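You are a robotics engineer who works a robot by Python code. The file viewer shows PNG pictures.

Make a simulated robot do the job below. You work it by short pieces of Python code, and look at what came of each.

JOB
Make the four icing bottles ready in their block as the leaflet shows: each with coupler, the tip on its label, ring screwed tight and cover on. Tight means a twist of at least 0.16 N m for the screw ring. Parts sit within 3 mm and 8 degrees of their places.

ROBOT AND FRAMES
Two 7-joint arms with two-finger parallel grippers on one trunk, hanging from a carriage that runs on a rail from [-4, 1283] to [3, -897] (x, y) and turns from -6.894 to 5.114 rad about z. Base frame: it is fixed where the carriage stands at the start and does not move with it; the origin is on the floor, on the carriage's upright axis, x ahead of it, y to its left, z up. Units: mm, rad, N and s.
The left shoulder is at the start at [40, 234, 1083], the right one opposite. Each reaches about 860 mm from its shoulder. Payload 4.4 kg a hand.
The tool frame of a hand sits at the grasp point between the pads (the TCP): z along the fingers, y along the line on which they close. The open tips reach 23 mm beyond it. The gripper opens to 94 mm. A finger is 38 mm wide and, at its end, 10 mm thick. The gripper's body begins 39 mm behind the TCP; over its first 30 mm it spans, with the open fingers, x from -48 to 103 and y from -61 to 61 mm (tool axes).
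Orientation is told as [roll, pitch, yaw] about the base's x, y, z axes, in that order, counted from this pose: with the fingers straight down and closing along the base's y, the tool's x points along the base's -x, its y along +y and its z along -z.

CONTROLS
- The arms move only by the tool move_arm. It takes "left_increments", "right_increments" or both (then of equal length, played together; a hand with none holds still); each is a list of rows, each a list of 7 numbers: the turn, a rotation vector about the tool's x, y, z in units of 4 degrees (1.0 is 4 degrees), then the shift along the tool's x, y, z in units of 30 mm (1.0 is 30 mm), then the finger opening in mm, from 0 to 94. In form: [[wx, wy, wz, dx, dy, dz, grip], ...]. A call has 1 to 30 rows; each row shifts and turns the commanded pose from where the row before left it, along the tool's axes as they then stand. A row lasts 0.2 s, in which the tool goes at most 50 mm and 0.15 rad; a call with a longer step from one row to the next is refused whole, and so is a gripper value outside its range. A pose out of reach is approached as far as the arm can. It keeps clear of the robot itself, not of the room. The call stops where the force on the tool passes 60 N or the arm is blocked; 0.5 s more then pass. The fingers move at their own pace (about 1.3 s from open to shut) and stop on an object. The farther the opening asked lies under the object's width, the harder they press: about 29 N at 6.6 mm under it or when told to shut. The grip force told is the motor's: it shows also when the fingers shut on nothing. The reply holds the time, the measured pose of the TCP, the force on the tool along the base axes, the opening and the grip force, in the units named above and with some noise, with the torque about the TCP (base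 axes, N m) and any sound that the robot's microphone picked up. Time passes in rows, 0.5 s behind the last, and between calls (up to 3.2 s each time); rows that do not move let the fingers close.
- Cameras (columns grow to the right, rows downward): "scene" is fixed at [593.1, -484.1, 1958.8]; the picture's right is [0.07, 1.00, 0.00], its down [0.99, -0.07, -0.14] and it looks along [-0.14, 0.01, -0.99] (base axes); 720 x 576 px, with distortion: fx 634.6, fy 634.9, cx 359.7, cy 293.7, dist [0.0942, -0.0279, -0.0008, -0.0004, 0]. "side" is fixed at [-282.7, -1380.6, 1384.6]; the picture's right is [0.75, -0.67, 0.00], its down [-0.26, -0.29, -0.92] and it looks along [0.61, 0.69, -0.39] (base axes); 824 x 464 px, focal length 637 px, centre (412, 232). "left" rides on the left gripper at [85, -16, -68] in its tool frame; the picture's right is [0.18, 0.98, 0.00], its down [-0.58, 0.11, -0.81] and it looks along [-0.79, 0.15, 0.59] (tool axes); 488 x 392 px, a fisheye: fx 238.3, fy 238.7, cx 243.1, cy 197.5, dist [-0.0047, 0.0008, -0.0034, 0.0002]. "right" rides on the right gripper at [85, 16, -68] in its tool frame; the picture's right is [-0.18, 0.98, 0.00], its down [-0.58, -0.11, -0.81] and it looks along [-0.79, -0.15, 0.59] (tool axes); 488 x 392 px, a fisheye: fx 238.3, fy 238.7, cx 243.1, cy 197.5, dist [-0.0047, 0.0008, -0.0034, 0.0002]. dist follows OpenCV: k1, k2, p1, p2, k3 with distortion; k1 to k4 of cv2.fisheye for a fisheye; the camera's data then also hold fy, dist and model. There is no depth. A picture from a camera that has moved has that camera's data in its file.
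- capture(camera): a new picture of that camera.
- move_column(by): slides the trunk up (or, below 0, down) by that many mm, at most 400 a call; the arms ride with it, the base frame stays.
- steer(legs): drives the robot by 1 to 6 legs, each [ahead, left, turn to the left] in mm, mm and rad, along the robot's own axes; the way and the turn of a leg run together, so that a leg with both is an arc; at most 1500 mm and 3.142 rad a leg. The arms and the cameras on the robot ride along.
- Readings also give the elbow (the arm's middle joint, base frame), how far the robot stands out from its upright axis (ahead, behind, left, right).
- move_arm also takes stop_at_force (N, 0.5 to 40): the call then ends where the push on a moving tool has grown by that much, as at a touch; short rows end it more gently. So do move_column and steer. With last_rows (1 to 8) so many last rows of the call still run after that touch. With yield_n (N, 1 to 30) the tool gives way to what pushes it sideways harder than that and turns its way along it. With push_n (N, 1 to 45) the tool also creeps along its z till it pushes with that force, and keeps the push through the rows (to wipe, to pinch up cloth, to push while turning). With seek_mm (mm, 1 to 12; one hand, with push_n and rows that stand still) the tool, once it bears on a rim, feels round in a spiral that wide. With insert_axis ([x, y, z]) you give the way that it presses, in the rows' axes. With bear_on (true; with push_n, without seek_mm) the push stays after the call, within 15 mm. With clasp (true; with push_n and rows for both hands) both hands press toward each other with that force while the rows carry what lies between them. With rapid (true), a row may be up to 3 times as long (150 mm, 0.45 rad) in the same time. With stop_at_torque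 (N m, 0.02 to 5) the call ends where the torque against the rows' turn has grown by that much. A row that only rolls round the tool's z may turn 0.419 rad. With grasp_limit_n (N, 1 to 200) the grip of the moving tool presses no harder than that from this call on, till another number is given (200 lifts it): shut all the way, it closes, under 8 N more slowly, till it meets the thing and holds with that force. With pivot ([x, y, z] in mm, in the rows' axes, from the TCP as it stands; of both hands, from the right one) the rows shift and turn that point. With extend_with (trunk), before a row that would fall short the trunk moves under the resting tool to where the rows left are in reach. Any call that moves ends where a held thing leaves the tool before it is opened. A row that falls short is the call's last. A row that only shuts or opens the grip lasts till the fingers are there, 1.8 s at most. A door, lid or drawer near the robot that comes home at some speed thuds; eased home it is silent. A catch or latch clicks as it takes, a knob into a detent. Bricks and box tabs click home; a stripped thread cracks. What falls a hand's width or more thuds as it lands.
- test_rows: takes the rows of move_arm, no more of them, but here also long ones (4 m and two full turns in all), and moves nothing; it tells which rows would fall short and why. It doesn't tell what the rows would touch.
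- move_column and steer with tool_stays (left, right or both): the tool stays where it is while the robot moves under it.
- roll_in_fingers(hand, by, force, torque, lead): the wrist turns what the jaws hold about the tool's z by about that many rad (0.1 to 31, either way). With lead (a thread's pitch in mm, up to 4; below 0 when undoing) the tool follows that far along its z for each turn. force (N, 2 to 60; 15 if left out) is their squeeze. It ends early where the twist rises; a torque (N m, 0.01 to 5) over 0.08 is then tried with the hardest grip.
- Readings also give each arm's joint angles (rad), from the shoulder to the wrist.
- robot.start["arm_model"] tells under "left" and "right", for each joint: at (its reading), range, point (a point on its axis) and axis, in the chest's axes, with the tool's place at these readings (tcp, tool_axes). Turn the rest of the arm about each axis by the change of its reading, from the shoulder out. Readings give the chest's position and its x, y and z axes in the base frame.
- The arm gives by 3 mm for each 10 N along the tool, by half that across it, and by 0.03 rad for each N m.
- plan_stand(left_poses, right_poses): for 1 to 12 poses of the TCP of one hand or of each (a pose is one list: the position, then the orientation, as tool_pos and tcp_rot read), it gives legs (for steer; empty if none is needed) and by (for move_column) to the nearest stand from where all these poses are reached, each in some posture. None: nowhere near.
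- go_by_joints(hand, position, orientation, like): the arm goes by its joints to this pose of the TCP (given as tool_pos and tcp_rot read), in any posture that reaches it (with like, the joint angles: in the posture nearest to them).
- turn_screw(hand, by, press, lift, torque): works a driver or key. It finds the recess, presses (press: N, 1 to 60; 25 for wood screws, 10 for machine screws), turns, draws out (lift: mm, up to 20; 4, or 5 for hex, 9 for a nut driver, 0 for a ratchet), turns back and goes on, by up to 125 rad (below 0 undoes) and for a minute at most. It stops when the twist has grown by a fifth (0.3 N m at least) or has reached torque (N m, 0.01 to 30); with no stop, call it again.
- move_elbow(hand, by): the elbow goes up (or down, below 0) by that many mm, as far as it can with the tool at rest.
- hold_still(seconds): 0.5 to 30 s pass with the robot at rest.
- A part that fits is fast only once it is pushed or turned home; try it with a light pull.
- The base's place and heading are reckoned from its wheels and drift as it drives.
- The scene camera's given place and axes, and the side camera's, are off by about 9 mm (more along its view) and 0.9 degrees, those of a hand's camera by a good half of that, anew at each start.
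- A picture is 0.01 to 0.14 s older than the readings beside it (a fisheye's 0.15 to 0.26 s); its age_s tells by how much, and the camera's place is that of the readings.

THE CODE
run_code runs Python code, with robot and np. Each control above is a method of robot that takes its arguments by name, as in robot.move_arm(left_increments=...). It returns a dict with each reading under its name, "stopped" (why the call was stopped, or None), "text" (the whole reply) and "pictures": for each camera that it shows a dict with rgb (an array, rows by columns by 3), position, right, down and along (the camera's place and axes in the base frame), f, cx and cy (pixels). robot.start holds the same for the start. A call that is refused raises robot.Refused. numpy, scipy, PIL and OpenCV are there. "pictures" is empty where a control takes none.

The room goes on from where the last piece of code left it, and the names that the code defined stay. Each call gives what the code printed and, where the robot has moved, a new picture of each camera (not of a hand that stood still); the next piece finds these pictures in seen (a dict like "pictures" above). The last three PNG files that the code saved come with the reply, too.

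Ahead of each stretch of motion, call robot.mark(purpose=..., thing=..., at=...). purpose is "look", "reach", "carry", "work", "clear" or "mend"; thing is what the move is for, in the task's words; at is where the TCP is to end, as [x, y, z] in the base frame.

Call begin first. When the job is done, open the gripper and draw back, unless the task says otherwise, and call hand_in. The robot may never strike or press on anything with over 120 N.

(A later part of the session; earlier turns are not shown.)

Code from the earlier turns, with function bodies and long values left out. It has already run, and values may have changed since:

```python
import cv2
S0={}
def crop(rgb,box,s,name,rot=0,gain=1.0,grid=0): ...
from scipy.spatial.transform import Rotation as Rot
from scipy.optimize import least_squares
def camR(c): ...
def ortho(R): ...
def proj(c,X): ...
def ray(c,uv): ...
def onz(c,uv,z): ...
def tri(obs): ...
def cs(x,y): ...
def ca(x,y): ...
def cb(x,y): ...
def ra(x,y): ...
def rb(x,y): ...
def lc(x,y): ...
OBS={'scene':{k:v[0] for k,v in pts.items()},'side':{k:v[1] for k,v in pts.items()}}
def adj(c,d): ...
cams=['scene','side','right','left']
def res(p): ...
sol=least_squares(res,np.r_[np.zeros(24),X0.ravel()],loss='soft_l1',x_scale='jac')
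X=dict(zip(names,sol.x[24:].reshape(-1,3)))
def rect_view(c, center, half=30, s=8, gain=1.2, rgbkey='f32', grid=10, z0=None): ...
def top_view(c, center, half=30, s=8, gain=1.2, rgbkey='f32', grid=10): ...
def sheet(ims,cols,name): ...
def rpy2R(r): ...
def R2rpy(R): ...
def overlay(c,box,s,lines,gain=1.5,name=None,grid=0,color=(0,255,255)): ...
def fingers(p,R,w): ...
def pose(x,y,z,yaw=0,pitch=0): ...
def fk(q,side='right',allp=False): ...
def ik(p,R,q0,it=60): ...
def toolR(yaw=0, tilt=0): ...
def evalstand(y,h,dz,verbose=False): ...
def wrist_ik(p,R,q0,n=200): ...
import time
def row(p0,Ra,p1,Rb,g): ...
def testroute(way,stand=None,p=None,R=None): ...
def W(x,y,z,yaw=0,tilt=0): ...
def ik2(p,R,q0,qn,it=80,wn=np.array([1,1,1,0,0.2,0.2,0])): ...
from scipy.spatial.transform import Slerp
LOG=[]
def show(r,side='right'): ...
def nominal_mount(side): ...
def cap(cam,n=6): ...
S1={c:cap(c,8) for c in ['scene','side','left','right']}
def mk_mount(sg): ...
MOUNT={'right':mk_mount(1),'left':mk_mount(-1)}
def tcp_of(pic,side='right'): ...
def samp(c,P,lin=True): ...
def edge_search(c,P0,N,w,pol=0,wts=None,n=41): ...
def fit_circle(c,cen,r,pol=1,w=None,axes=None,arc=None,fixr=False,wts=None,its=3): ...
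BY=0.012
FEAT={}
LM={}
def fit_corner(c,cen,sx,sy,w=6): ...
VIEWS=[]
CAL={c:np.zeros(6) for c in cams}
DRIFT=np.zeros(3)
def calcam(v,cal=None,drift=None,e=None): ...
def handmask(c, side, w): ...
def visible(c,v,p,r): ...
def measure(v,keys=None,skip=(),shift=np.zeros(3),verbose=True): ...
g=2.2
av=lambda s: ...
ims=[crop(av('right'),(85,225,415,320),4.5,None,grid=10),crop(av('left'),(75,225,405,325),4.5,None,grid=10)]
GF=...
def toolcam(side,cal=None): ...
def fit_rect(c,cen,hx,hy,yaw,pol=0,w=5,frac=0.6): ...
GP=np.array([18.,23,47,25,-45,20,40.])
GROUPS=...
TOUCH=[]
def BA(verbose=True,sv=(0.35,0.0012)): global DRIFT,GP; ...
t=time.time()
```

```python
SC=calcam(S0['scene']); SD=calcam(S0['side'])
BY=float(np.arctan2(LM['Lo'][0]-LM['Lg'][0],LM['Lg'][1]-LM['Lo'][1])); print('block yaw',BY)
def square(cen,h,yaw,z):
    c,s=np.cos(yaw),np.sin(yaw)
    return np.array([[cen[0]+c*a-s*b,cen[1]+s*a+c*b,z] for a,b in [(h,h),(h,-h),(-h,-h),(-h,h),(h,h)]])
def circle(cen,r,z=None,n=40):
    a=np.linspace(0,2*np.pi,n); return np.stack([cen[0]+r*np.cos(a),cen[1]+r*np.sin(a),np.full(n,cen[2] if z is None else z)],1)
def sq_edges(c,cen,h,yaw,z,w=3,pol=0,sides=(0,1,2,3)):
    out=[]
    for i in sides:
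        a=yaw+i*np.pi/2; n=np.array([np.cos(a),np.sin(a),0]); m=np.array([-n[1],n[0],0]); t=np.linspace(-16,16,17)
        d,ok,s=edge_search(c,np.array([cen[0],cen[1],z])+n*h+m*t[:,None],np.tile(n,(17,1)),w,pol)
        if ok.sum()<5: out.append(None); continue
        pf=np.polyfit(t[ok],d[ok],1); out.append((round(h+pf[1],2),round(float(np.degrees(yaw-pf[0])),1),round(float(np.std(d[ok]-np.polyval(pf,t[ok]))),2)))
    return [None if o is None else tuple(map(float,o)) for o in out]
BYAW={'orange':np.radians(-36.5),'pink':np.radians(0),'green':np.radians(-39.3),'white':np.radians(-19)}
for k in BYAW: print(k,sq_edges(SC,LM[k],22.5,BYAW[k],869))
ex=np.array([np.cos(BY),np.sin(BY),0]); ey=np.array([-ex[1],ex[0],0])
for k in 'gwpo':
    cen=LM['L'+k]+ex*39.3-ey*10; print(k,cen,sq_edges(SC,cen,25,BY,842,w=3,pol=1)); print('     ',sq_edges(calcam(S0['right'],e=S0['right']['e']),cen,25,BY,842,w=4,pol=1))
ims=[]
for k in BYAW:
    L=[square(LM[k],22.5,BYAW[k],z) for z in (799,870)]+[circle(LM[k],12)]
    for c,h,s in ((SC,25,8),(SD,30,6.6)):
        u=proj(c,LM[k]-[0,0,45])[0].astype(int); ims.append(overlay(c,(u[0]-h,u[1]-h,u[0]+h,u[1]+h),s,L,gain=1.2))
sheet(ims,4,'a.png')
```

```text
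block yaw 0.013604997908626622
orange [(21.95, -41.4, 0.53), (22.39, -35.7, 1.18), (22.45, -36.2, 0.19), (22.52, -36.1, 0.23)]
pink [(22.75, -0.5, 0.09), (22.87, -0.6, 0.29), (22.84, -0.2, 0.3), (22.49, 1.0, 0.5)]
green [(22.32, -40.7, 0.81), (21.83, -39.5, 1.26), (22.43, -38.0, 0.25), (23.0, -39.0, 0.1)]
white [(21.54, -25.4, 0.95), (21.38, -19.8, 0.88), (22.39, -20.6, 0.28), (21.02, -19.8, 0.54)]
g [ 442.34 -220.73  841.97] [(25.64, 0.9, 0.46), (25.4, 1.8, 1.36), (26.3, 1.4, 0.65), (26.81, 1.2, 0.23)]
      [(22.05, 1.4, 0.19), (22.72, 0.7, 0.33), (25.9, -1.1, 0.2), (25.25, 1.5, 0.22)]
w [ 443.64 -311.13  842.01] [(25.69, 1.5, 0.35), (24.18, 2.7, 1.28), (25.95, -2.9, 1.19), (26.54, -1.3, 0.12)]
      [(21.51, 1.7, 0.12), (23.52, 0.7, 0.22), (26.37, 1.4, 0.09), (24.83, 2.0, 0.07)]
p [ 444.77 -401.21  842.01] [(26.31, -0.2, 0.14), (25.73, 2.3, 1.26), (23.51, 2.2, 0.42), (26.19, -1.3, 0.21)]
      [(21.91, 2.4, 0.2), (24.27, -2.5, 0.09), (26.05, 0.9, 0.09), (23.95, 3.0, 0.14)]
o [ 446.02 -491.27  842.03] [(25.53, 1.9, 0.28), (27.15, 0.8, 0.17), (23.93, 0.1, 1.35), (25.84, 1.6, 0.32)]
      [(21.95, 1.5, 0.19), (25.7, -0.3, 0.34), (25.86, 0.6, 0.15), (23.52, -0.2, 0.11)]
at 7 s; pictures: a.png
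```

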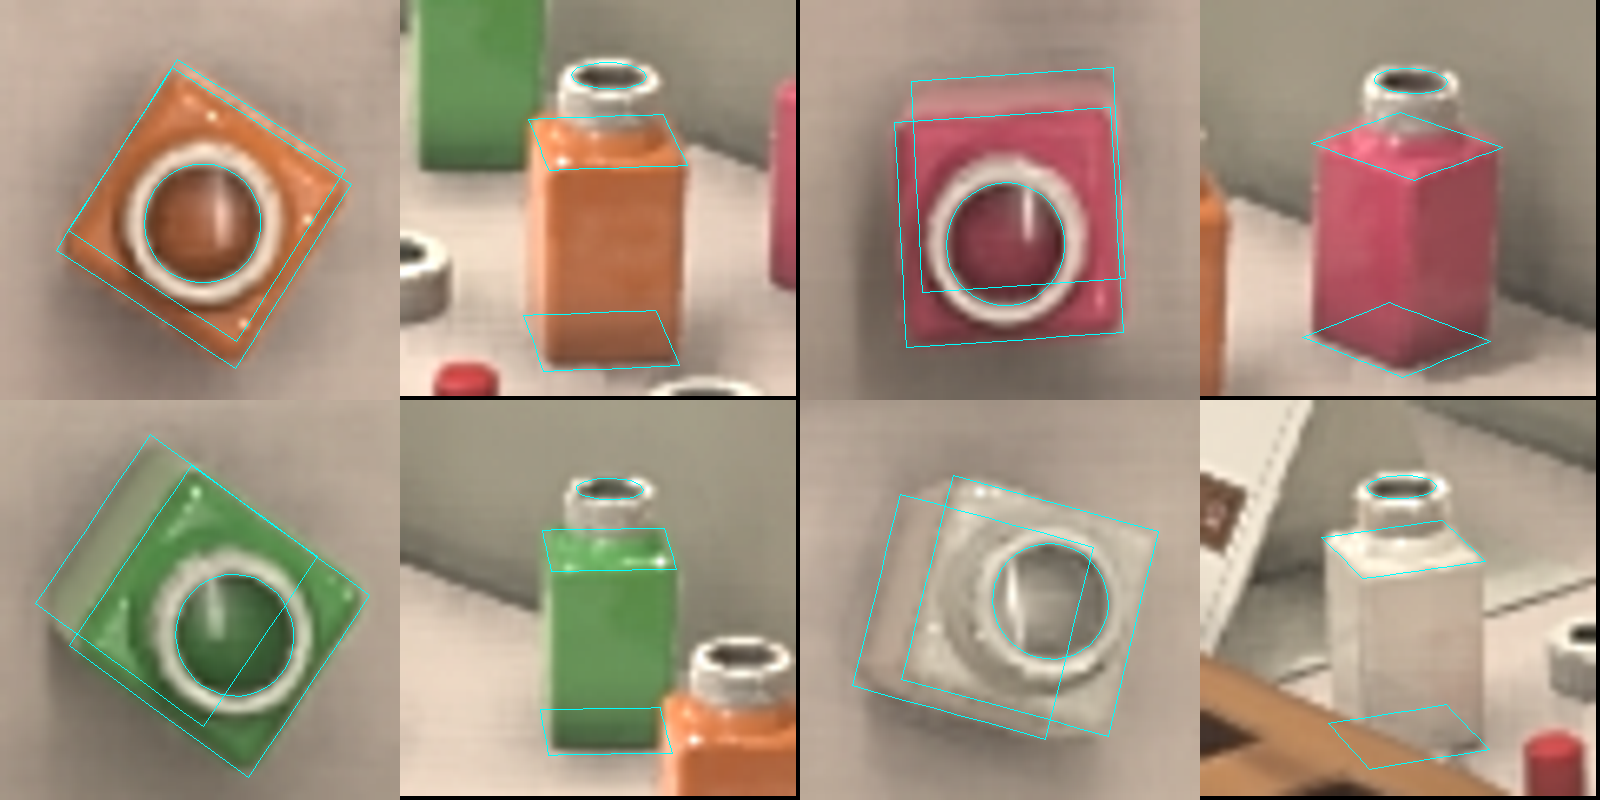

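```python
BYAW={'orange':np.radians(-36.1),'pink':np.radians(-0.4),'green':np.radians(-38.8),'white':np.radians(-20)}
def now(side='right'):
    return tcp_of(robot.capture(camera=side)['pictures'][side],side)
def densify(way,rad):
    # way: list of (p,R); corner rounding by quadratic Bezier
    P=[np.array(w[0],float) for w in way]; Rs=[w[1] for w in way]; n=len(P)
    rad=[rad]*n if np.isscalar(rad) else [0]+list(rad)+[0]
    L=[max(np.linalg.norm(P[i+1]-P[i]),1e-6) for i in range(n-1)]
    pts=[];us=[]; prev=P[0]; pu=0.
    for i in range(1,n):
        if i<n-1:
            a=min(rad[i],L[i-1]*(0.5 if i>1 else 0.8)); b=min(rad[i],L[i]*(0.5 if i<n-2 else 0.8))
            A=P[i]+(P[i-1]-P[i])*a/L[i-1]; B=P[i]+(P[i+1]-P[i])*b/L[i]; ua=i-a/L[i-1]; ub=i+b/L[i]
        else: A=P[i]; ua=i
        for t in np.linspace(0,1,40,endpoint=False): pts.append(prev+(A-prev)*t); us.append(pu+(ua-pu)*t)
        if i<n-1:
            for t in np.linspace(0,1,30,endpoint=False):
                pts.append((1-t)**2*A+2*t*(1-t)*P[i]+t*t*B); us.append((1-t)**2*ua+2*t*(1-t)*i+t*t*ub)
            prev=B; pu=ub
    pts.append(P[-1]); us.append(n-1)
    return np.array(pts),np.array(us),Slerp(np.arange(n),Rot.from_matrix(Rs))
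def plan(way,grip,v=38,w=0.12,rad=40,start=None,side='right',acc=14,g0=None,gspan=(0,1),vend=0):
    start=start or now(side)
    pts,us,sl=densify([start]+[(np.array(a,float),b) for a,b in way],rad)
    Rr=sl(us); ds=np.maximum(np.linalg.norm(np.diff(pts,axis=0),axis=1),(Rr[:-1].inv()*Rr[1:]).magnitude()*v/w)
    s=np.r_[0,np.cumsum(ds)]; S=s[-1]
    n=1
    while True:
        k=np.arange(n); st_=np.minimum(v,np.minimum(acc*(k+0.6),acc*(n-k-0.4)+vend))
        if st_.sum()>=S: break
        n+=1
    ss=np.cumsum(st_)/st_.sum()*S; rows=[]; p,R=start; poses=[]
    for j,x in enumerate(ss):
        q=np.array([np.interp(x,s,pts[:,k]) for k in range(3)]); Rq=sl(min(np.interp(x,s,us),len(way))).as_matrix()
        g=grip if g0 is None else g0+(grip-g0)*np.clip(((j+1)/n-gspan[0])/(gspan[1]-gspan[0]),0,1)
        rows.append(row(p,R,q,Rq,g)); p,R=q,Rq; poses.append((q,Rq))
    plan.poses=poses
    return rows
pL,RL=now('left')
rowsL=plan([((325,-20,1282),RL)],94,side='left',v=45)
print(len(rowsL),robot.test_rows(left_increments=rowsL)['text'])
HEAD=0.447; CH=np.array([2,-421,1253.5]); Rzh=Rot.from_euler('z',HEAD).as_matrix()
tgt=np.array([647,-501.4,960]); Rt=toolR(BYAW['orange'])
q0=np.array(LOG[-1]['right_joint angles'])
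for qn in ([0.9,0.8,-1.2,1.5,1.2,-1.3,1.6],[1.1,0.9,-1.5,1.5,1.3,-1.3,1.6]):
    q,e,ps=ik2(Rzh.T@(tgt-CH),Rzh.T@Rt,qn,np.array(qn)); print(q,e,Rzh@ps[3]+CH)
    for t in np.linspace(0,1,9):
        P_,R_,ps,ax=fk(q0+(q-q0)*t,allp=True); print('   ',np.round(Rzh@P_+CH),np.round(Rzh@R_[:,2],2),np.round(Rzh@ps[3]+CH))
```

```text
10 every row is in reach
[ 1.02  0.91 -1.13  1.59  1.24 -1.57  1.68] 1.294527835004828e-15 [ 459.87 -769.34 1132.32]
    [ 486. -667. 1285.] [-0. -0. -1.] [ 282. -921. 1419.]
    [ 517. -694. 1250.] [ 0.    0.08 -1.  ] [ 291. -939. 1368.]
    [ 546. -709. 1205.] [-0.    0.14 -0.99] [ 305. -946. 1316.]
    [ 571. -707. 1154.] [-0.02  0.18 -0.98] [ 325. -942. 1267.]
    [ 594. -689. 1103.] [-0.04  0.19 -0.98] [ 349. -925. 1223.]
    [ 612. -656. 1055.] [-0.06  0.18 -0.98] [ 377. -899. 1186.]
    [ 627. -611. 1013.] [-0.07  0.14 -0.99] [ 406. -862. 1158.]
    [ 639. -558.  981.] [-0.05  0.08 -1.  ] [ 434. -819. 1140.]
    [ 647. -501.  960.] [-0.  0. -1.] [ 460. -769. 1132.]
[ 1.22  0.94 -1.42  1.59  1.36 -1.43  1.72] 9.334529320121006e-16 [ 471.09 -772.25 1173.11]
    [ 486. -667. 1285.] [-0. -0. -1.] [ 282. -921. 1419.]
    [ 516. -695. 1247.] [-0.   0.1 -1. ] [ 288. -941. 1368.]
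    [ 543. -708. 1199.] [-0.02  0.17 -0.99] [ 301. -948. 1317.]
    [ 568. -703. 1146.] [-0.04  0.22 -0.98] [ 322. -943. 1270.]
    [ 589. -681. 1093.] [-0.07  0.24 -0.97] [ 348. -926. 1229.]
    [ 607. -644. 1046.] [-0.09  0.22 -0.97] [ 379. -899. 1197.]
    [ 622. -598. 1007.] [-0.09  0.17 -0.98] [ 411. -863. 1177.]
    [ 634. -549.  978.] [-0.07  0.1  -0.99] [ 443. -820. 1169.]
    [ 647. -501.  960.] [-0.  0. -1.] [ 471. -772. 1173.]
at 7 s; pictures: scene, side
```

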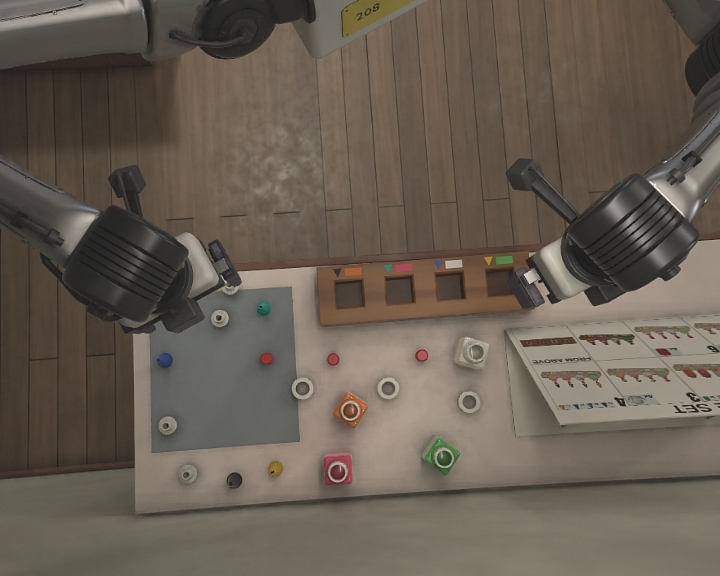

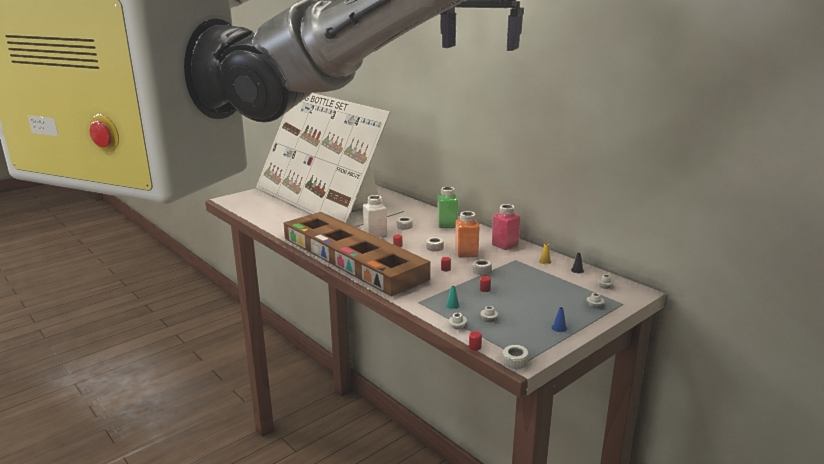

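```python
robot.mark(purpose='clear',thing='idle left hand away from the block',at=[325,-20,1282])
r=robot.move_arm(left_increments=rowsL); show(r,'left')
robot.mark(purpose='reach',thing='orange icing bottle',at=[647,-501,872])
r=robot.go_by_joints(hand='right',position=[647,-501.4,950],orientation=[0,0,float(BYAW['orange'])],like=[1.2,0.94,-1.42,1.59,1.36,-1.43,1.72]); show(r)
def look(name,w,skip=(),keys=None,n=4,add=True,verbose=True):
    v=cap('right',n); v['name']=name; v['mask']=handmask(v,'right',w); v['tcp']=tcp_of(v); v['w']=w
    print(name,'tcp',v['tcp'][0],np.round(R2rpy(v['tcp'][1]),4).tolist())
    measure(v,keys=keys,skip=skip,verbose=verbose)
    if add: VIEWS.append(v)
    return v
v=look('A1',94)
```

```text
t 9.0 stop: None | pos [323.6, -20.1, 1280.1] rot [0.002, -0.001, 0.447] F [0.4, -0.6, 0.3] T [0.02, 0.02, -0.01] w 93.9 ff 0.1
   q [1.951, 0.829, -1.517, 1.876, 1.925, -1.806, 1.096] elbow [54.6, 146.4, 1355.5] chest [1.7, -421.7, 1252.9]
    ["left joints allow a turn about the tool's z of: [4.014, -1.92]"]
t 12.2 stop: None | pos [647.3, -500.2, 950.6] rot [-0.004, 0.001, -0.632] F [-0.5, -0.3, -0.9] T [0.03, 0.0, -0.01] w 93.7 ff 0.0
   q [1.171, 0.93, -1.379, 1.571, 1.335, -1.445, 1.712] elbow [470.1, -769.7, 1161.5] chest [1.8, -421.7, 1252.9]
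A1 tcp [ 646.3  -501.55  951.37] [-0.0048, -0.0034, -0.6308]
    r2 [-2.17 -3.64] 12.1 0.2 
    orange [-1.82 -2.41] 12.3 0.05 
    pink [-0.98 -3.01] 12.1 0.26 
    c2 [-3.37 -5.43] 3.9 0.22 
    matB [-1.47 -3.31] 0 0.1
at 12 s; pictures: scene, right, left, side
```

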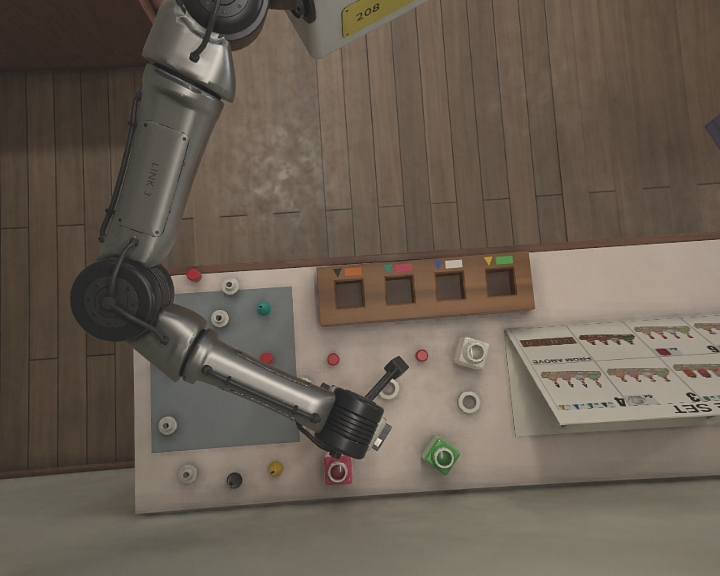

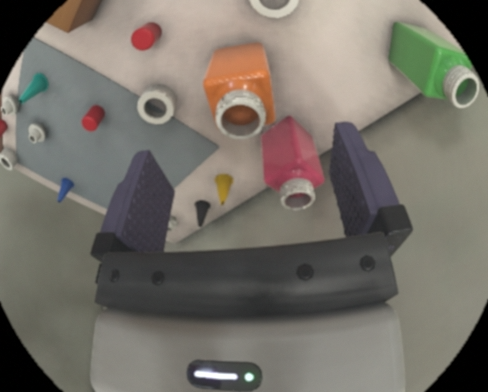

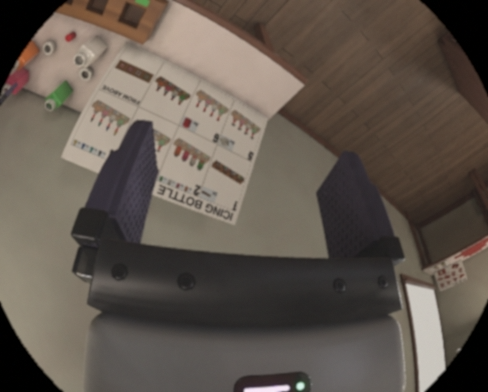

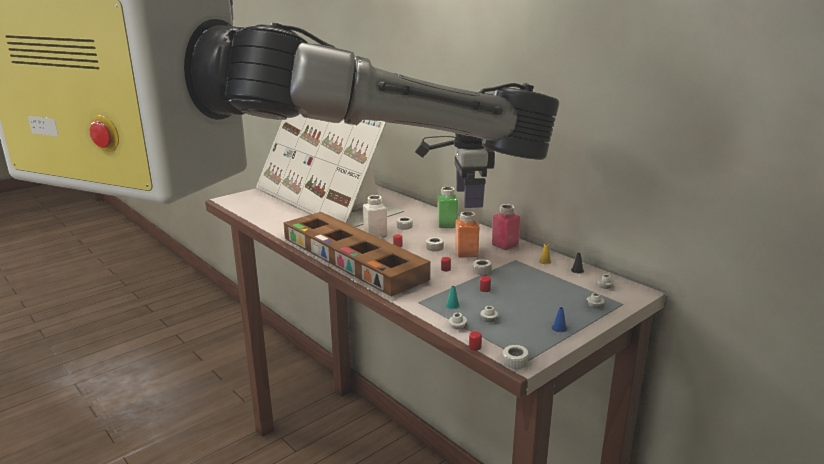

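```python
BA()
print(LM['orange'],LM['pink'],LM['matB'],LM['Lo'])
c=calcam(v,e=v['e'])
print('orange faces',sq_edges(c,LM['orange'],22.5,BYAW['orange'],869,w=3)); print(sq_edges(c,LM['orange'],22.5,BYAW['orange'],799.5,w=3,sides=(2,)))
L=[square(LM[k],22.5,BYAW[k],z) for z in (799,870) for k in ('orange','pink','green')]+[circle(LM[k],12) for k in ('orange','pink','green','r2','r3')]
overlay(c,(120,0,488,230),4,L,gain=1.3,name='a.png')
```

```text
scene [-4.29 -4.14  1.2 ] [-0.64  0.26 -0.23] sd [2.64 3.45 1.97] [0.18 0.14 0.12]
side [0.42 5.06 4.5 ] [ 0.12 -0.49  0.05] sd [2.78 2.24 2.76] [0.08 0.12 0.09]
right [-0.19 -1.37 -2.  ] [-0.02  0.08 -0.13] sd [0.24 0.5  1.13] [0.11 0.1  0.09]
left [-2.26 -2.71  2.05] [-0.14  0.22 -0.07] sd [0.31 0.52 1.1 ] [0.15 0.14 0.1 ]
drift [ 0.29 -2.35] 0.0006 GP [ 18.06  22.58  47.51  26.   -48.49  21.38  39.01] LM sd [1.1  1.   1.28]
   S0scene 33 0.06 None
   S0side 30 0.3 None
   S0right 11 0.1 [ 0.1  0.1  0.1 -0.3 -2.   0.6]
   S0left 3 0.09 [-0.2 -0.5  0.2 -2.4 -0.4 -3.2]
   S1right 7 0.08 [-0.1 -0.1 -0.  -0.9  0.9 -0. ]
   S1left 5 0.07 [ 0.1  0.2 -0.1  1.8  0.4  1.3]
   A1 5 0.05 [ 0.1  0.1 -0.1  1.1 -0.4 -0.2]
   right 8 0.51 None
   left 8 0.37 None
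[ 644.1  -502.3   895.07] [ 740.   -528.99  895.16] [ 697.15 -596.34  801.27] [ 404.62 -483.04  844.48]
orange faces [(21.78, -42.5, 1.06), (22.3, -36.6, 0.15), (20.88, -39.0, 0.94), (22.35, -32.5, 0.8)]
[(21.28, -38.8, 0.92)]
at 12 s; pictures: a.png
```

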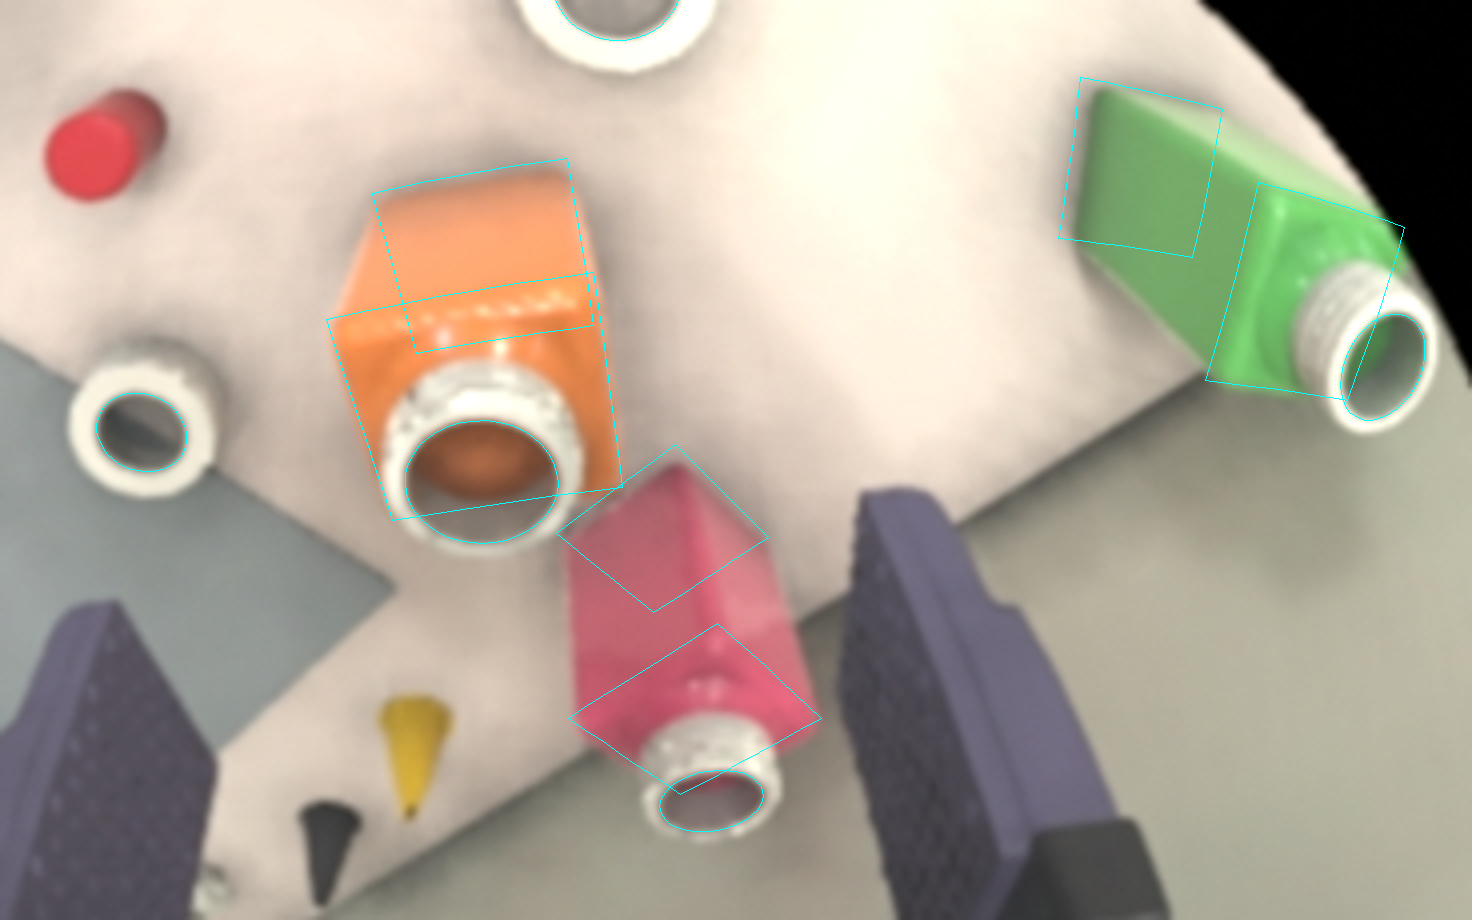

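```python
def go(way,grip,**kw):
    mk={k:kw.pop(k) for k in list(kw) if k in('stop_at_force','grasp_limit_n','push_n','seek_mm','yield_n','stop_at_torque','last_rows','insert_axis','pivot')}
    tail=kw.pop('tail',[])
    rows=plan(way,grip,**kw)+tail
    r=robot.move_arm(right_increments=rows,**mk); print(len(rows),'rows'); show(r)
    p,R=now(); print('   tcp',p,np.round(R2rpy(R),4).tolist(),'aim',np.round(np.array(way[-1][0],float),2))
    return r
def grip(w,**kw):
    r=robot.move_arm(right_increments=[[0,0,0,0,0,0,w]],**kw); show(r); return r
r=go([((*LM['orange'][:2],875.5),toolR(BYAW['orange']))],62,v=30)
v=look('A2',62)
```

```text
5 rows
t 13.6 stop: None | pos [645.4, -501.1, 873.9] rot [0.003, 0.007, -0.632] F [0.8, -0.3, 0.4] T [0.03, -0.03, -0.02] w 62.1 ff 0.0
   q [1.054, 0.876, -1.395, 1.468, 1.271, -1.312, 1.677] elbow [461.6, -758.8, 1125.2] chest [1.7, -421.7, 1252.9]
    ["right joints allow a turn about the tool's z of: [1.396, -4.712]"]
   tcp [ 645.58 -500.56  874.82] [0.0022, 0.004, -0.6323] aim [ 644.1 -502.3  875.5]
A2 tcp [ 645.58 -500.56  874.82] [0.0022, 0.004, -0.6323]
at 14 s; pictures: scene, right, side
```

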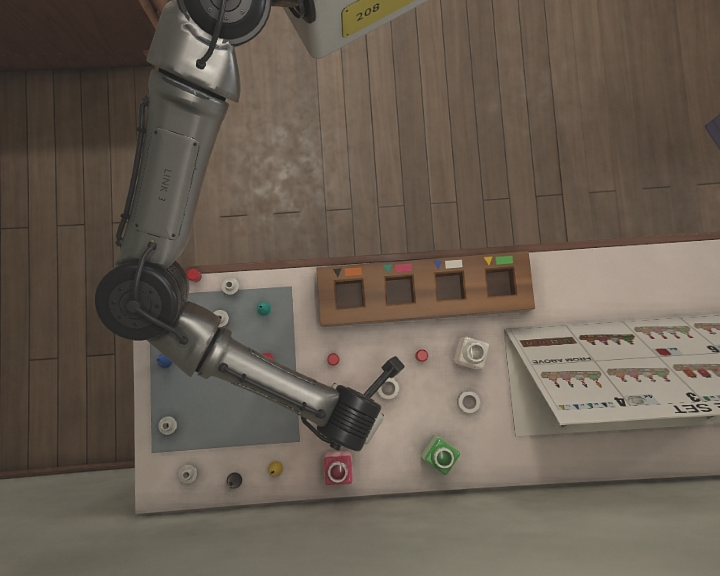

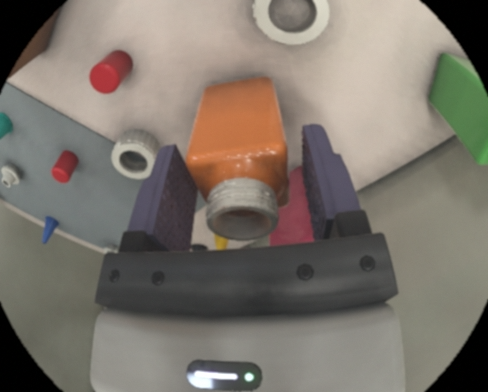

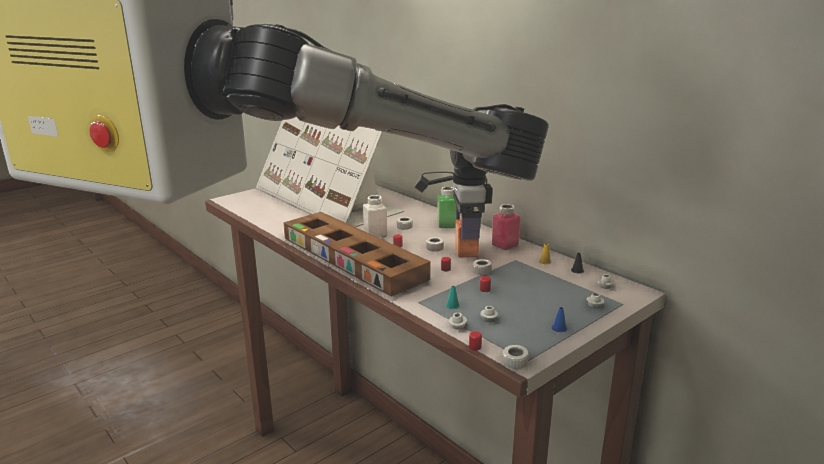

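```python
def apply_rows(p,R,rows):
    for rw in rows:
        p=p+R@np.array(rw[3:6])*30; R=R@Rot.from_rotvec(np.array(rw[:3])*np.radians(4)).as_matrix()
    return p,R
pm,Rm=VIEWS[-2]['tcp']; Rc=toolR(BYAW['orange']); aim=np.array([*LM['orange'][:2],875.5])
CMD=(np.array([647,-501.4,950])+Rc@Rm.T@(aim-pm), Rc@Rm.T@Rc); print(CMD[0],R2rpy(CMD[1])*1000)
c=calcam(v)
for k,w in (('orange',2.5),('r3',4),('r2',4)):
    o=fit_circle(c,LM[k],12,1,w=w); print(k,o[0]-LM[k],o[1:]); 
    if o[2]<0.5: v['obs'][k]=proj(c,o[0])[0]
BA(); print(LM['orange'],LM['matB'])
c=calcam(v,e=v['e'])
L=[square(LM[k],22.5,BYAW[k],z) for z in (801,872) for k in ('orange',)]+[circle(LM[k],12) for k in ('orange','r2','r3')]+[circle(LM['orange'],15.5)]
overlay(c,(100,0,360,260),4,L,gain=1.3,name='a.png')
```

```text
[ 644.8  -501.71  874.13] [   4.79    3.44 -629.32]
orange [-2.11  3.5   0.  ] (np.float64(12.864773819337719), 0.6444536134294088, np.float64(0.8125))
r3 [0.36 1.5  0.  ] (np.float64(11.787525172620553), 0.3513972946463427, np.float64(0.75))
r2 [0.67 4.05 0.  ] (np.float64(12.067256448141382), 0.41940923975725347, np.float64(1.0))
scene [-4.67 -4.02 -0.63] [-0.66  0.32 -0.23] sd [2.69 3.43 1.79] [0.17 0.14 0.11]
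side [0.46 6.65 1.65] [ 0.13 -0.49  0.06] sd [2.76 2.22 2.47] [0.08 0.12 0.09]
right [-0.16 -1.44 -1.46] [-0.01  0.07 -0.14] sd [0.23 0.49 1.04] [0.1  0.1  0.09]
left [-2.31 -2.78  2.58] [-0.14  0.25 -0.06] sd [0.3  0.52 1.02] [0.14 0.14 0.09]
drift [-0.03 -1.43] 0.0007 GP [ 17.98  22.57  47.32  25.8  -48.17  21.32  38.9 ] LM sd [1.02 0.96 1.21]
   S0scene 33 0.06 None
   S0side 30 0.3 None
   S0right 11 0.1 [ 0.   0.1 -0.   0.1 -1.1  0.5]
   S0left 3 0.08 [-0.2 -0.3  0.2 -1.3 -0.3 -2.6]
   S1right 7 0.08 [-0.1 -0.1 -0.  -0.9  1.  -0.1]
   S1left 5 0.07 [0.1 0.4 0.  2.7 0.2 1.3]
   A1 5 0.09 [ 0.4  0.6 -0.4  4.6 -0.5  0.5]
   A2 2 0.07 [-0.2 -0.4  0.4 -1.1  0.2 -0.6]
   right 8 0.51 None
   left 8 0.37 None
[ 645.07 -501.92  893.51] [ 698.39 -596.1   798.99]
at 14 s; pictures: a.png
```

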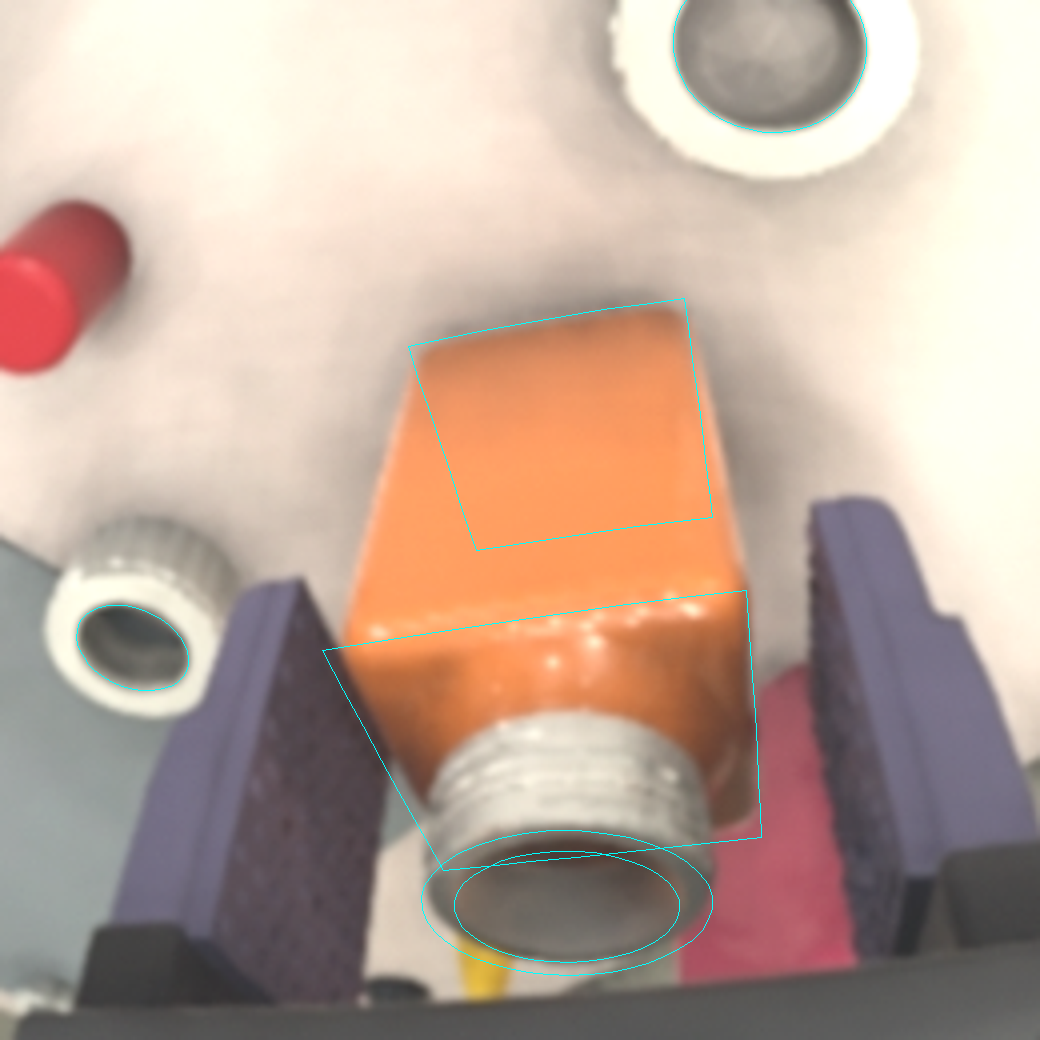

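```python
v2=cap('right',4); print(tcp_of(v2)[0],R2rpy(tcp_of(v2)[1])*1000,v2['age_s'],v['age_s'])
print(np.abs(v2['f32']-v['f32']).mean(),np.abs(v2['f32']-v['f32']).max())
c2=calcam(v2)
for k,w in (('orange',2.5),('r3',4),('r2',4)):
    o=fit_circle(c2,LM[k],12,1,w=w); o1=fit_circle(calcam(v),LM[k],12,1,w=w); print(k,o[0]-LM[k],o1[0]-LM[k],o[1:])
print(robot.capture(camera='right'))if False else None
for r in LOG:
    if 'right_joint angles' in r:
        P_,R_=fk(r['right_joint angles']); A=np.array(r['chest axes']).T
        print(A@P_+r['chest position'],R2rpy(ortho(A)@R_)*1000,r['right_tool_pos'],r['right_tcp_rot'],r['chest axes'][0])
```

```text
[ 645.58 -500.56  874.82] [   2.21    4.02 -632.34] 0.193 0.193
4.0394597 11.25
orange [-1.5   1.39  0.  ] [-1.4   1.41  0.  ] (np.float64(13.23584222264663), 0.8182357662185589, np.float64(0.8333333333333334))
r3 [0.1  0.52 0.  ] [0.1  0.52 0.  ] (np.float64(11.954596984333321), 0.35537273633975996, np.float64(0.75))
r2 [0.26 1.29 0.  ] [0.26 1.3  0.  ] (np.float64(12.254137130545022), 0.44709243602109905, np.float64(1.0))
[ 330.26 -429.25 1284.82] [0.85 0.47 0.57] [329.7, -430.9, 1283.8] [0.001, 0.001, 0.002] [1.0, 0.0, -0.0001]
[ 485.69 -667.98 1285.03] [ -0.81   1.36 447.25] [484.5, -668.7, 1284.2] [-0.003, 0.001, 0.447] [0.9019, 0.4319, -0.0001]
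[ 485.69 -667.98 1285.03] [ -0.81   1.36 447.25] [484.5, -668.7, 1284.2] [-0.003, 0.001, 0.447] [0.9019, 0.4319, -0.0001]
[ 485.57 -667.38 1284.58] [  0.31   1.8  447.74] [484.5, -668.2, 1284.1] [-0.001, 0.001, 0.449] [0.9017, 0.4323, 0.0]
[ 647.3  -500.99  949.87] [  -5.22    0.56 -631.64] [647.3, -500.2, 950.6] [-0.004, 0.001, -0.632] [0.9017, 0.4323, -0.0001]
[ 644.79 -500.01  874.06] [   2.59    6.99 -629.48] [645.4, -501.1, 873.9] [0.003, 0.007, -0.632] [0.9017, 0.4323, 0.0]
at 14 s; pictures: none, as the robot has not moved
```

```python
def run(rows,**mk):
    global CMD
    r=robot.move_arm(right_increments=rows,**mk); print(len(rows),'rows'); show(r)
    p,R=now()
    if r['stopped'] is None and 'push_n' not in mk and 'yield_n' not in mk: CMD=apply_rows(*CMD,rows)
    else: CMD=(p,R)
    print('   tcp',p,np.round(R2rpy(R)*1000,1).tolist(),'cmd',CMD[0],np.round(R2rpy(CMD[1])*1000,1).tolist())
    return r
def go(way,grip,**kw):
    mk={k:kw.pop(k) for k in list(kw) if k in('stop_at_force','grasp_limit_n','push_n','seek_mm','yield_n','stop_at_torque','last_rows','insert_axis','pivot')}
    tail=kw.pop('tail',[]); head=kw.pop('head',[])
    return run(head+plan(way,grip,start=apply_rows(*CMD,head),**kw)+tail,**mk)
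def G(w): return [0,0,0,0,0,0,w]
Rg=toolR(BYAW['orange'])
r=run([row(*CMD,CMD[0]+Rg@[0,-1.0,0],Rg,52),G(0)],grasp_limit_n=20)
v=look('A3',45,add=False)
```

```text
2 rows
t 15.3 stop: None | pos [645.6, -501.3, 873.8] rot [-0.007, 0.001, -0.631] F [-1.1, 0.2, -0.3] T [0.03, 0.02, -0.03] w 45.8 ff 17.3
   q [1.056, 0.876, -1.396, 1.47, 1.267, -1.321, 1.681] elbow [462.3, -757.7, 1129.0] chest [1.8, -421.7, 1252.9]
    ["right joints allow a turn about the tool's z of: [1.396, -4.712]"]
   tcp [ 644.99 -500.35  874.97] [-4.9, -1.1, -630.5] cmd [ 644.21 -502.51  874.13] [0.0, 0.0, -630.1]
A3 tcp [ 644.99 -500.35  874.97] [-0.0049, -0.0011, -0.6305]
    r2 [ 0.43 -0.44] 12.5 0.33
at 15 s; pictures: scene, right, side
```

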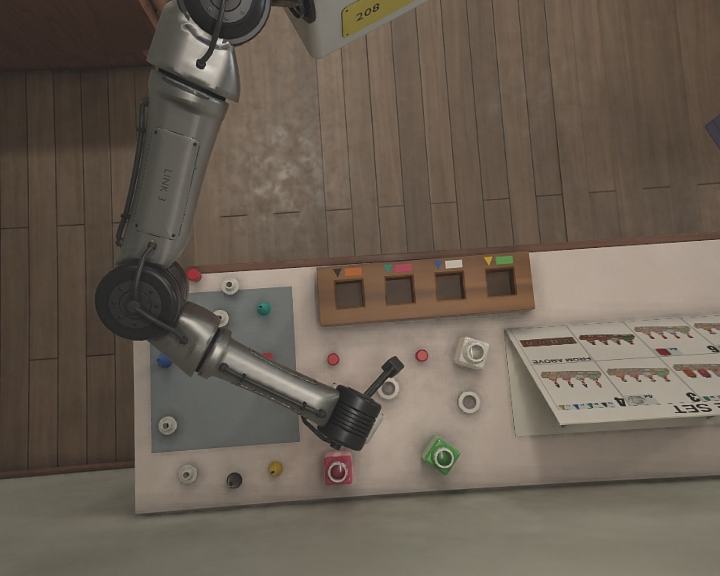

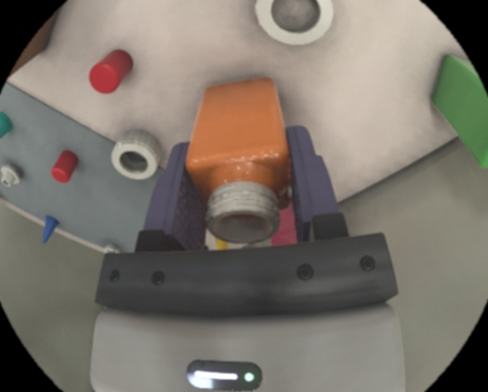

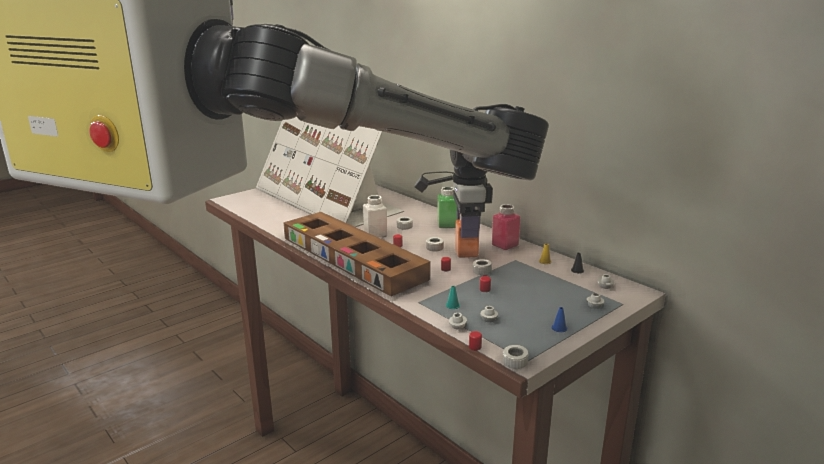

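```python
def pocket(k):
    by=float(np.arctan2(LM['Lo'][0]-LM['Lg'][0],LM['Lg'][1]-LM['Lo'][1]))
    ex=np.array([np.cos(by),np.sin(by),0]); ey=np.array([-ex[1],ex[0],0])
    return LM['L'+k]+ex*39.3-ey*9.7
po=pocket('o'); print(po)
robot.mark(purpose='carry',thing='orange icing bottle into its pocket of the block',at=[*map(float,po[:2]),874])
Rb=toolR(BY)
r=go([((*CMD[0][:2],945),Rg),((*po[:2],945),Rb),((*po[:2],927),Rb)],0,v=36,rad=[45,15],acc=10)
v=look('A4',46)
```

```text
[ 444.3  -491.58  842.61]
12 rows
t 18.2 stop: None | pos [444.9, -490.4, 927.1] rot [0.006, -0.004, 0.008] F [1.1, 0.0, -1.8] T [0.02, 0.0, 0.03] w 45.8 ff 16.9
   q [1.044, 1.045, -1.492, 2.227, 1.126, -1.431, 1.639] elbow [441.9, -813.4, 1146.2] chest [1.7, -421.7, 1252.8]
    ["right joints allow a turn about the tool's z of: [1.396, -4.712]"]
   tcp [ 444.66 -489.69  927.25] [3.3, -4.7, 9.2] cmd [ 444.3  -491.58  927.  ] [0.0, 0.0, 13.6]
A4 tcp [ 444.66 -489.69  927.25] [0.0033, -0.0047, 0.0092]
    Lp [0.28 2.34] [ 7. 15.] 0.08 
    Lo [0.32 1.71] [ 7.2 15.2] 0.1 
    r4 [-0.88  1.18] 11.1 0.33 
    white [-1.08  1.04] 11.2 0.69 
    c1 [-0.13  2.02] 4.4 0.38 
    c2 [0.3  1.34] 4.3 0.34 
    c3 [ 0.56 -0.64] 3.6 0.74 REJ
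    matA [-0.03  2.02] 0 0.1
at 18 s; pictures: scene, right, side
```

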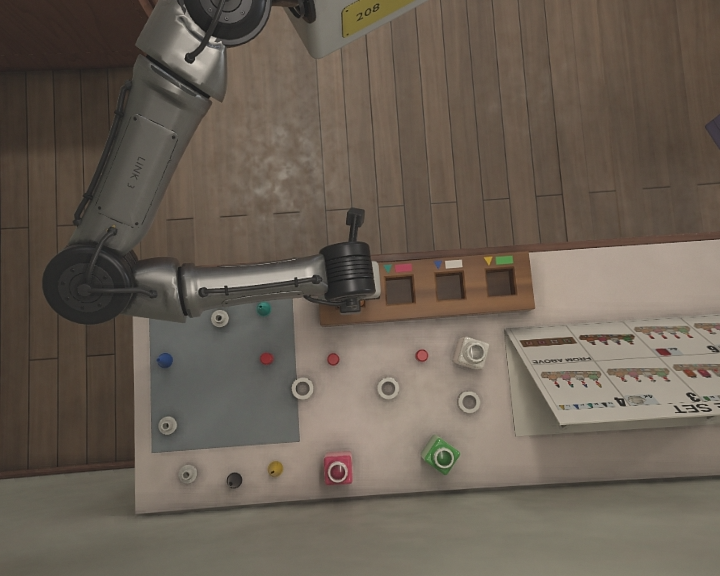

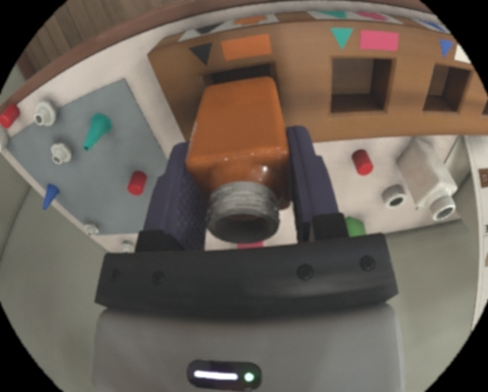

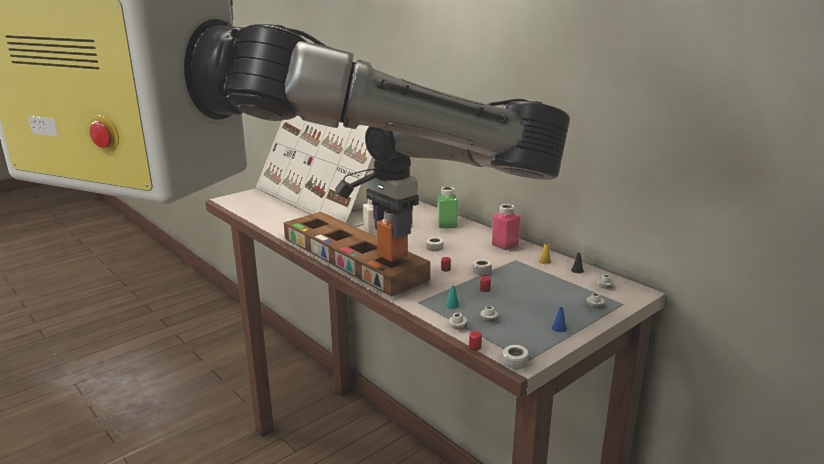

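```python
def truetcp(v):
    c=calcam(v,e=v.get('e')); tc=toolcam('right'); R=camR(c).T@camR(tc)
    return c['position']-R@tc['position'],R
for k in ('r4','white'): v['obs'].pop(k,None)
FEAT.pop('orange',None)
BA(sv=(0.6,0.0025))
p,R=truetcp(v); print('true tcp',p,R2rpy(R)*1000); po=pocket('o'); print('pocket',po,'table',LM['matA'][2],LM['orange'])
c=calcam(v,e=v['e'])
print('pink pocket',sq_edges(c,pocket('p'),25,BY,po[2],w=3,pol=1))
def held(p,R,L): return [np.array(l)@R.T+p for l in L]
def bottle_lines(x,y,zb):
    return [square((x,y),23,0,zb),square((x,y),23,0,zb-71),circle((x,y,zb-94),12),circle((x,y,zb-94),15.5)]+[[(x+22,y+s*22.5,zb),(x+22,y+s*22.5,zb-71)] for s in(1,-1)]
L=held(p,R,bottle_lines(0,0,75))+[square(pocket(k),h,BY,po[2]) for k in 'op' for h in (25.8,23.6)]
overlay(c,(150,20,420,260),5,L,gain=1.8,name='a.png')
s=cap('side',6); overlay(calcam(s),(360,200,430,290),10,L,gain=1.3,name='b.png')
```

```text
scene [-4.53 -4.28 -0.33] [-0.67  0.34 -0.15] sd [2.73 3.52 2.  ] [0.18 0.14 0.12]
side [-1.48  6.04  2.47] [ 0.12 -0.42  0.11] sd [2.85 2.15 2.63] [0.08 0.12 0.09]
right [-0.05 -1.44 -1.44] [-0.02  0.01 -0.11] sd [0.27 0.52 1.11] [0.12 0.11 0.1 ]
left [-2.32 -2.76  2.59] [-0.13  0.25 -0.06] sd [0.35 0.55 1.09] [0.17 0.16 0.1 ]
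drift [ 0.29 -0.32] -0.0002 GP [ 17.97  22.57  47.32  25.74 -48.16  21.34  38.92] LM sd [1.11 0.99 1.19]
   S0scene 33 0.06 None
   S0side 30 0.3 None
   S0right 11 0.1 [ 0.1  0.1 -0.1  0.2 -1.8  0.8]
   S0left 3 0.06 [-0.2 -0.4  0.3 -1.1 -2.1 -4.4]
   S1right 7 0.08 [-0.2  0.   0.  -0.1  1.4  0.1]
   S1left 5 0.07 [0.4 0.5 0.2 3.4 0.2 0.6]
   A1 5 0.05 [ 0.4  0.8 -0.3  4.6 -0.5  0.4]
   A2 2 0.03 [-0.2 -0.1  0.7 -1.3  0.3 -1.2]
   A4 5 0.06 [ 0.1 -0.9 -0.2 -1.7  0.5  0. ]
   right 8 0.5 None
   left 8 0.37 None
true tcp [ 444.68 -490.69  927.02] [ 1.59 -4.22  9.25]
pocket [ 444.39 -491.01  843.01] table 799.2514693488376 [ 644.96 -501.64  893.73]
pink pocket [None, (25.45, 0.8, 0.09), (25.52, 0.2, 0.08), (25.34, 0.6, 0.08)]
at 18 s; pictures: a.png, b.png
```

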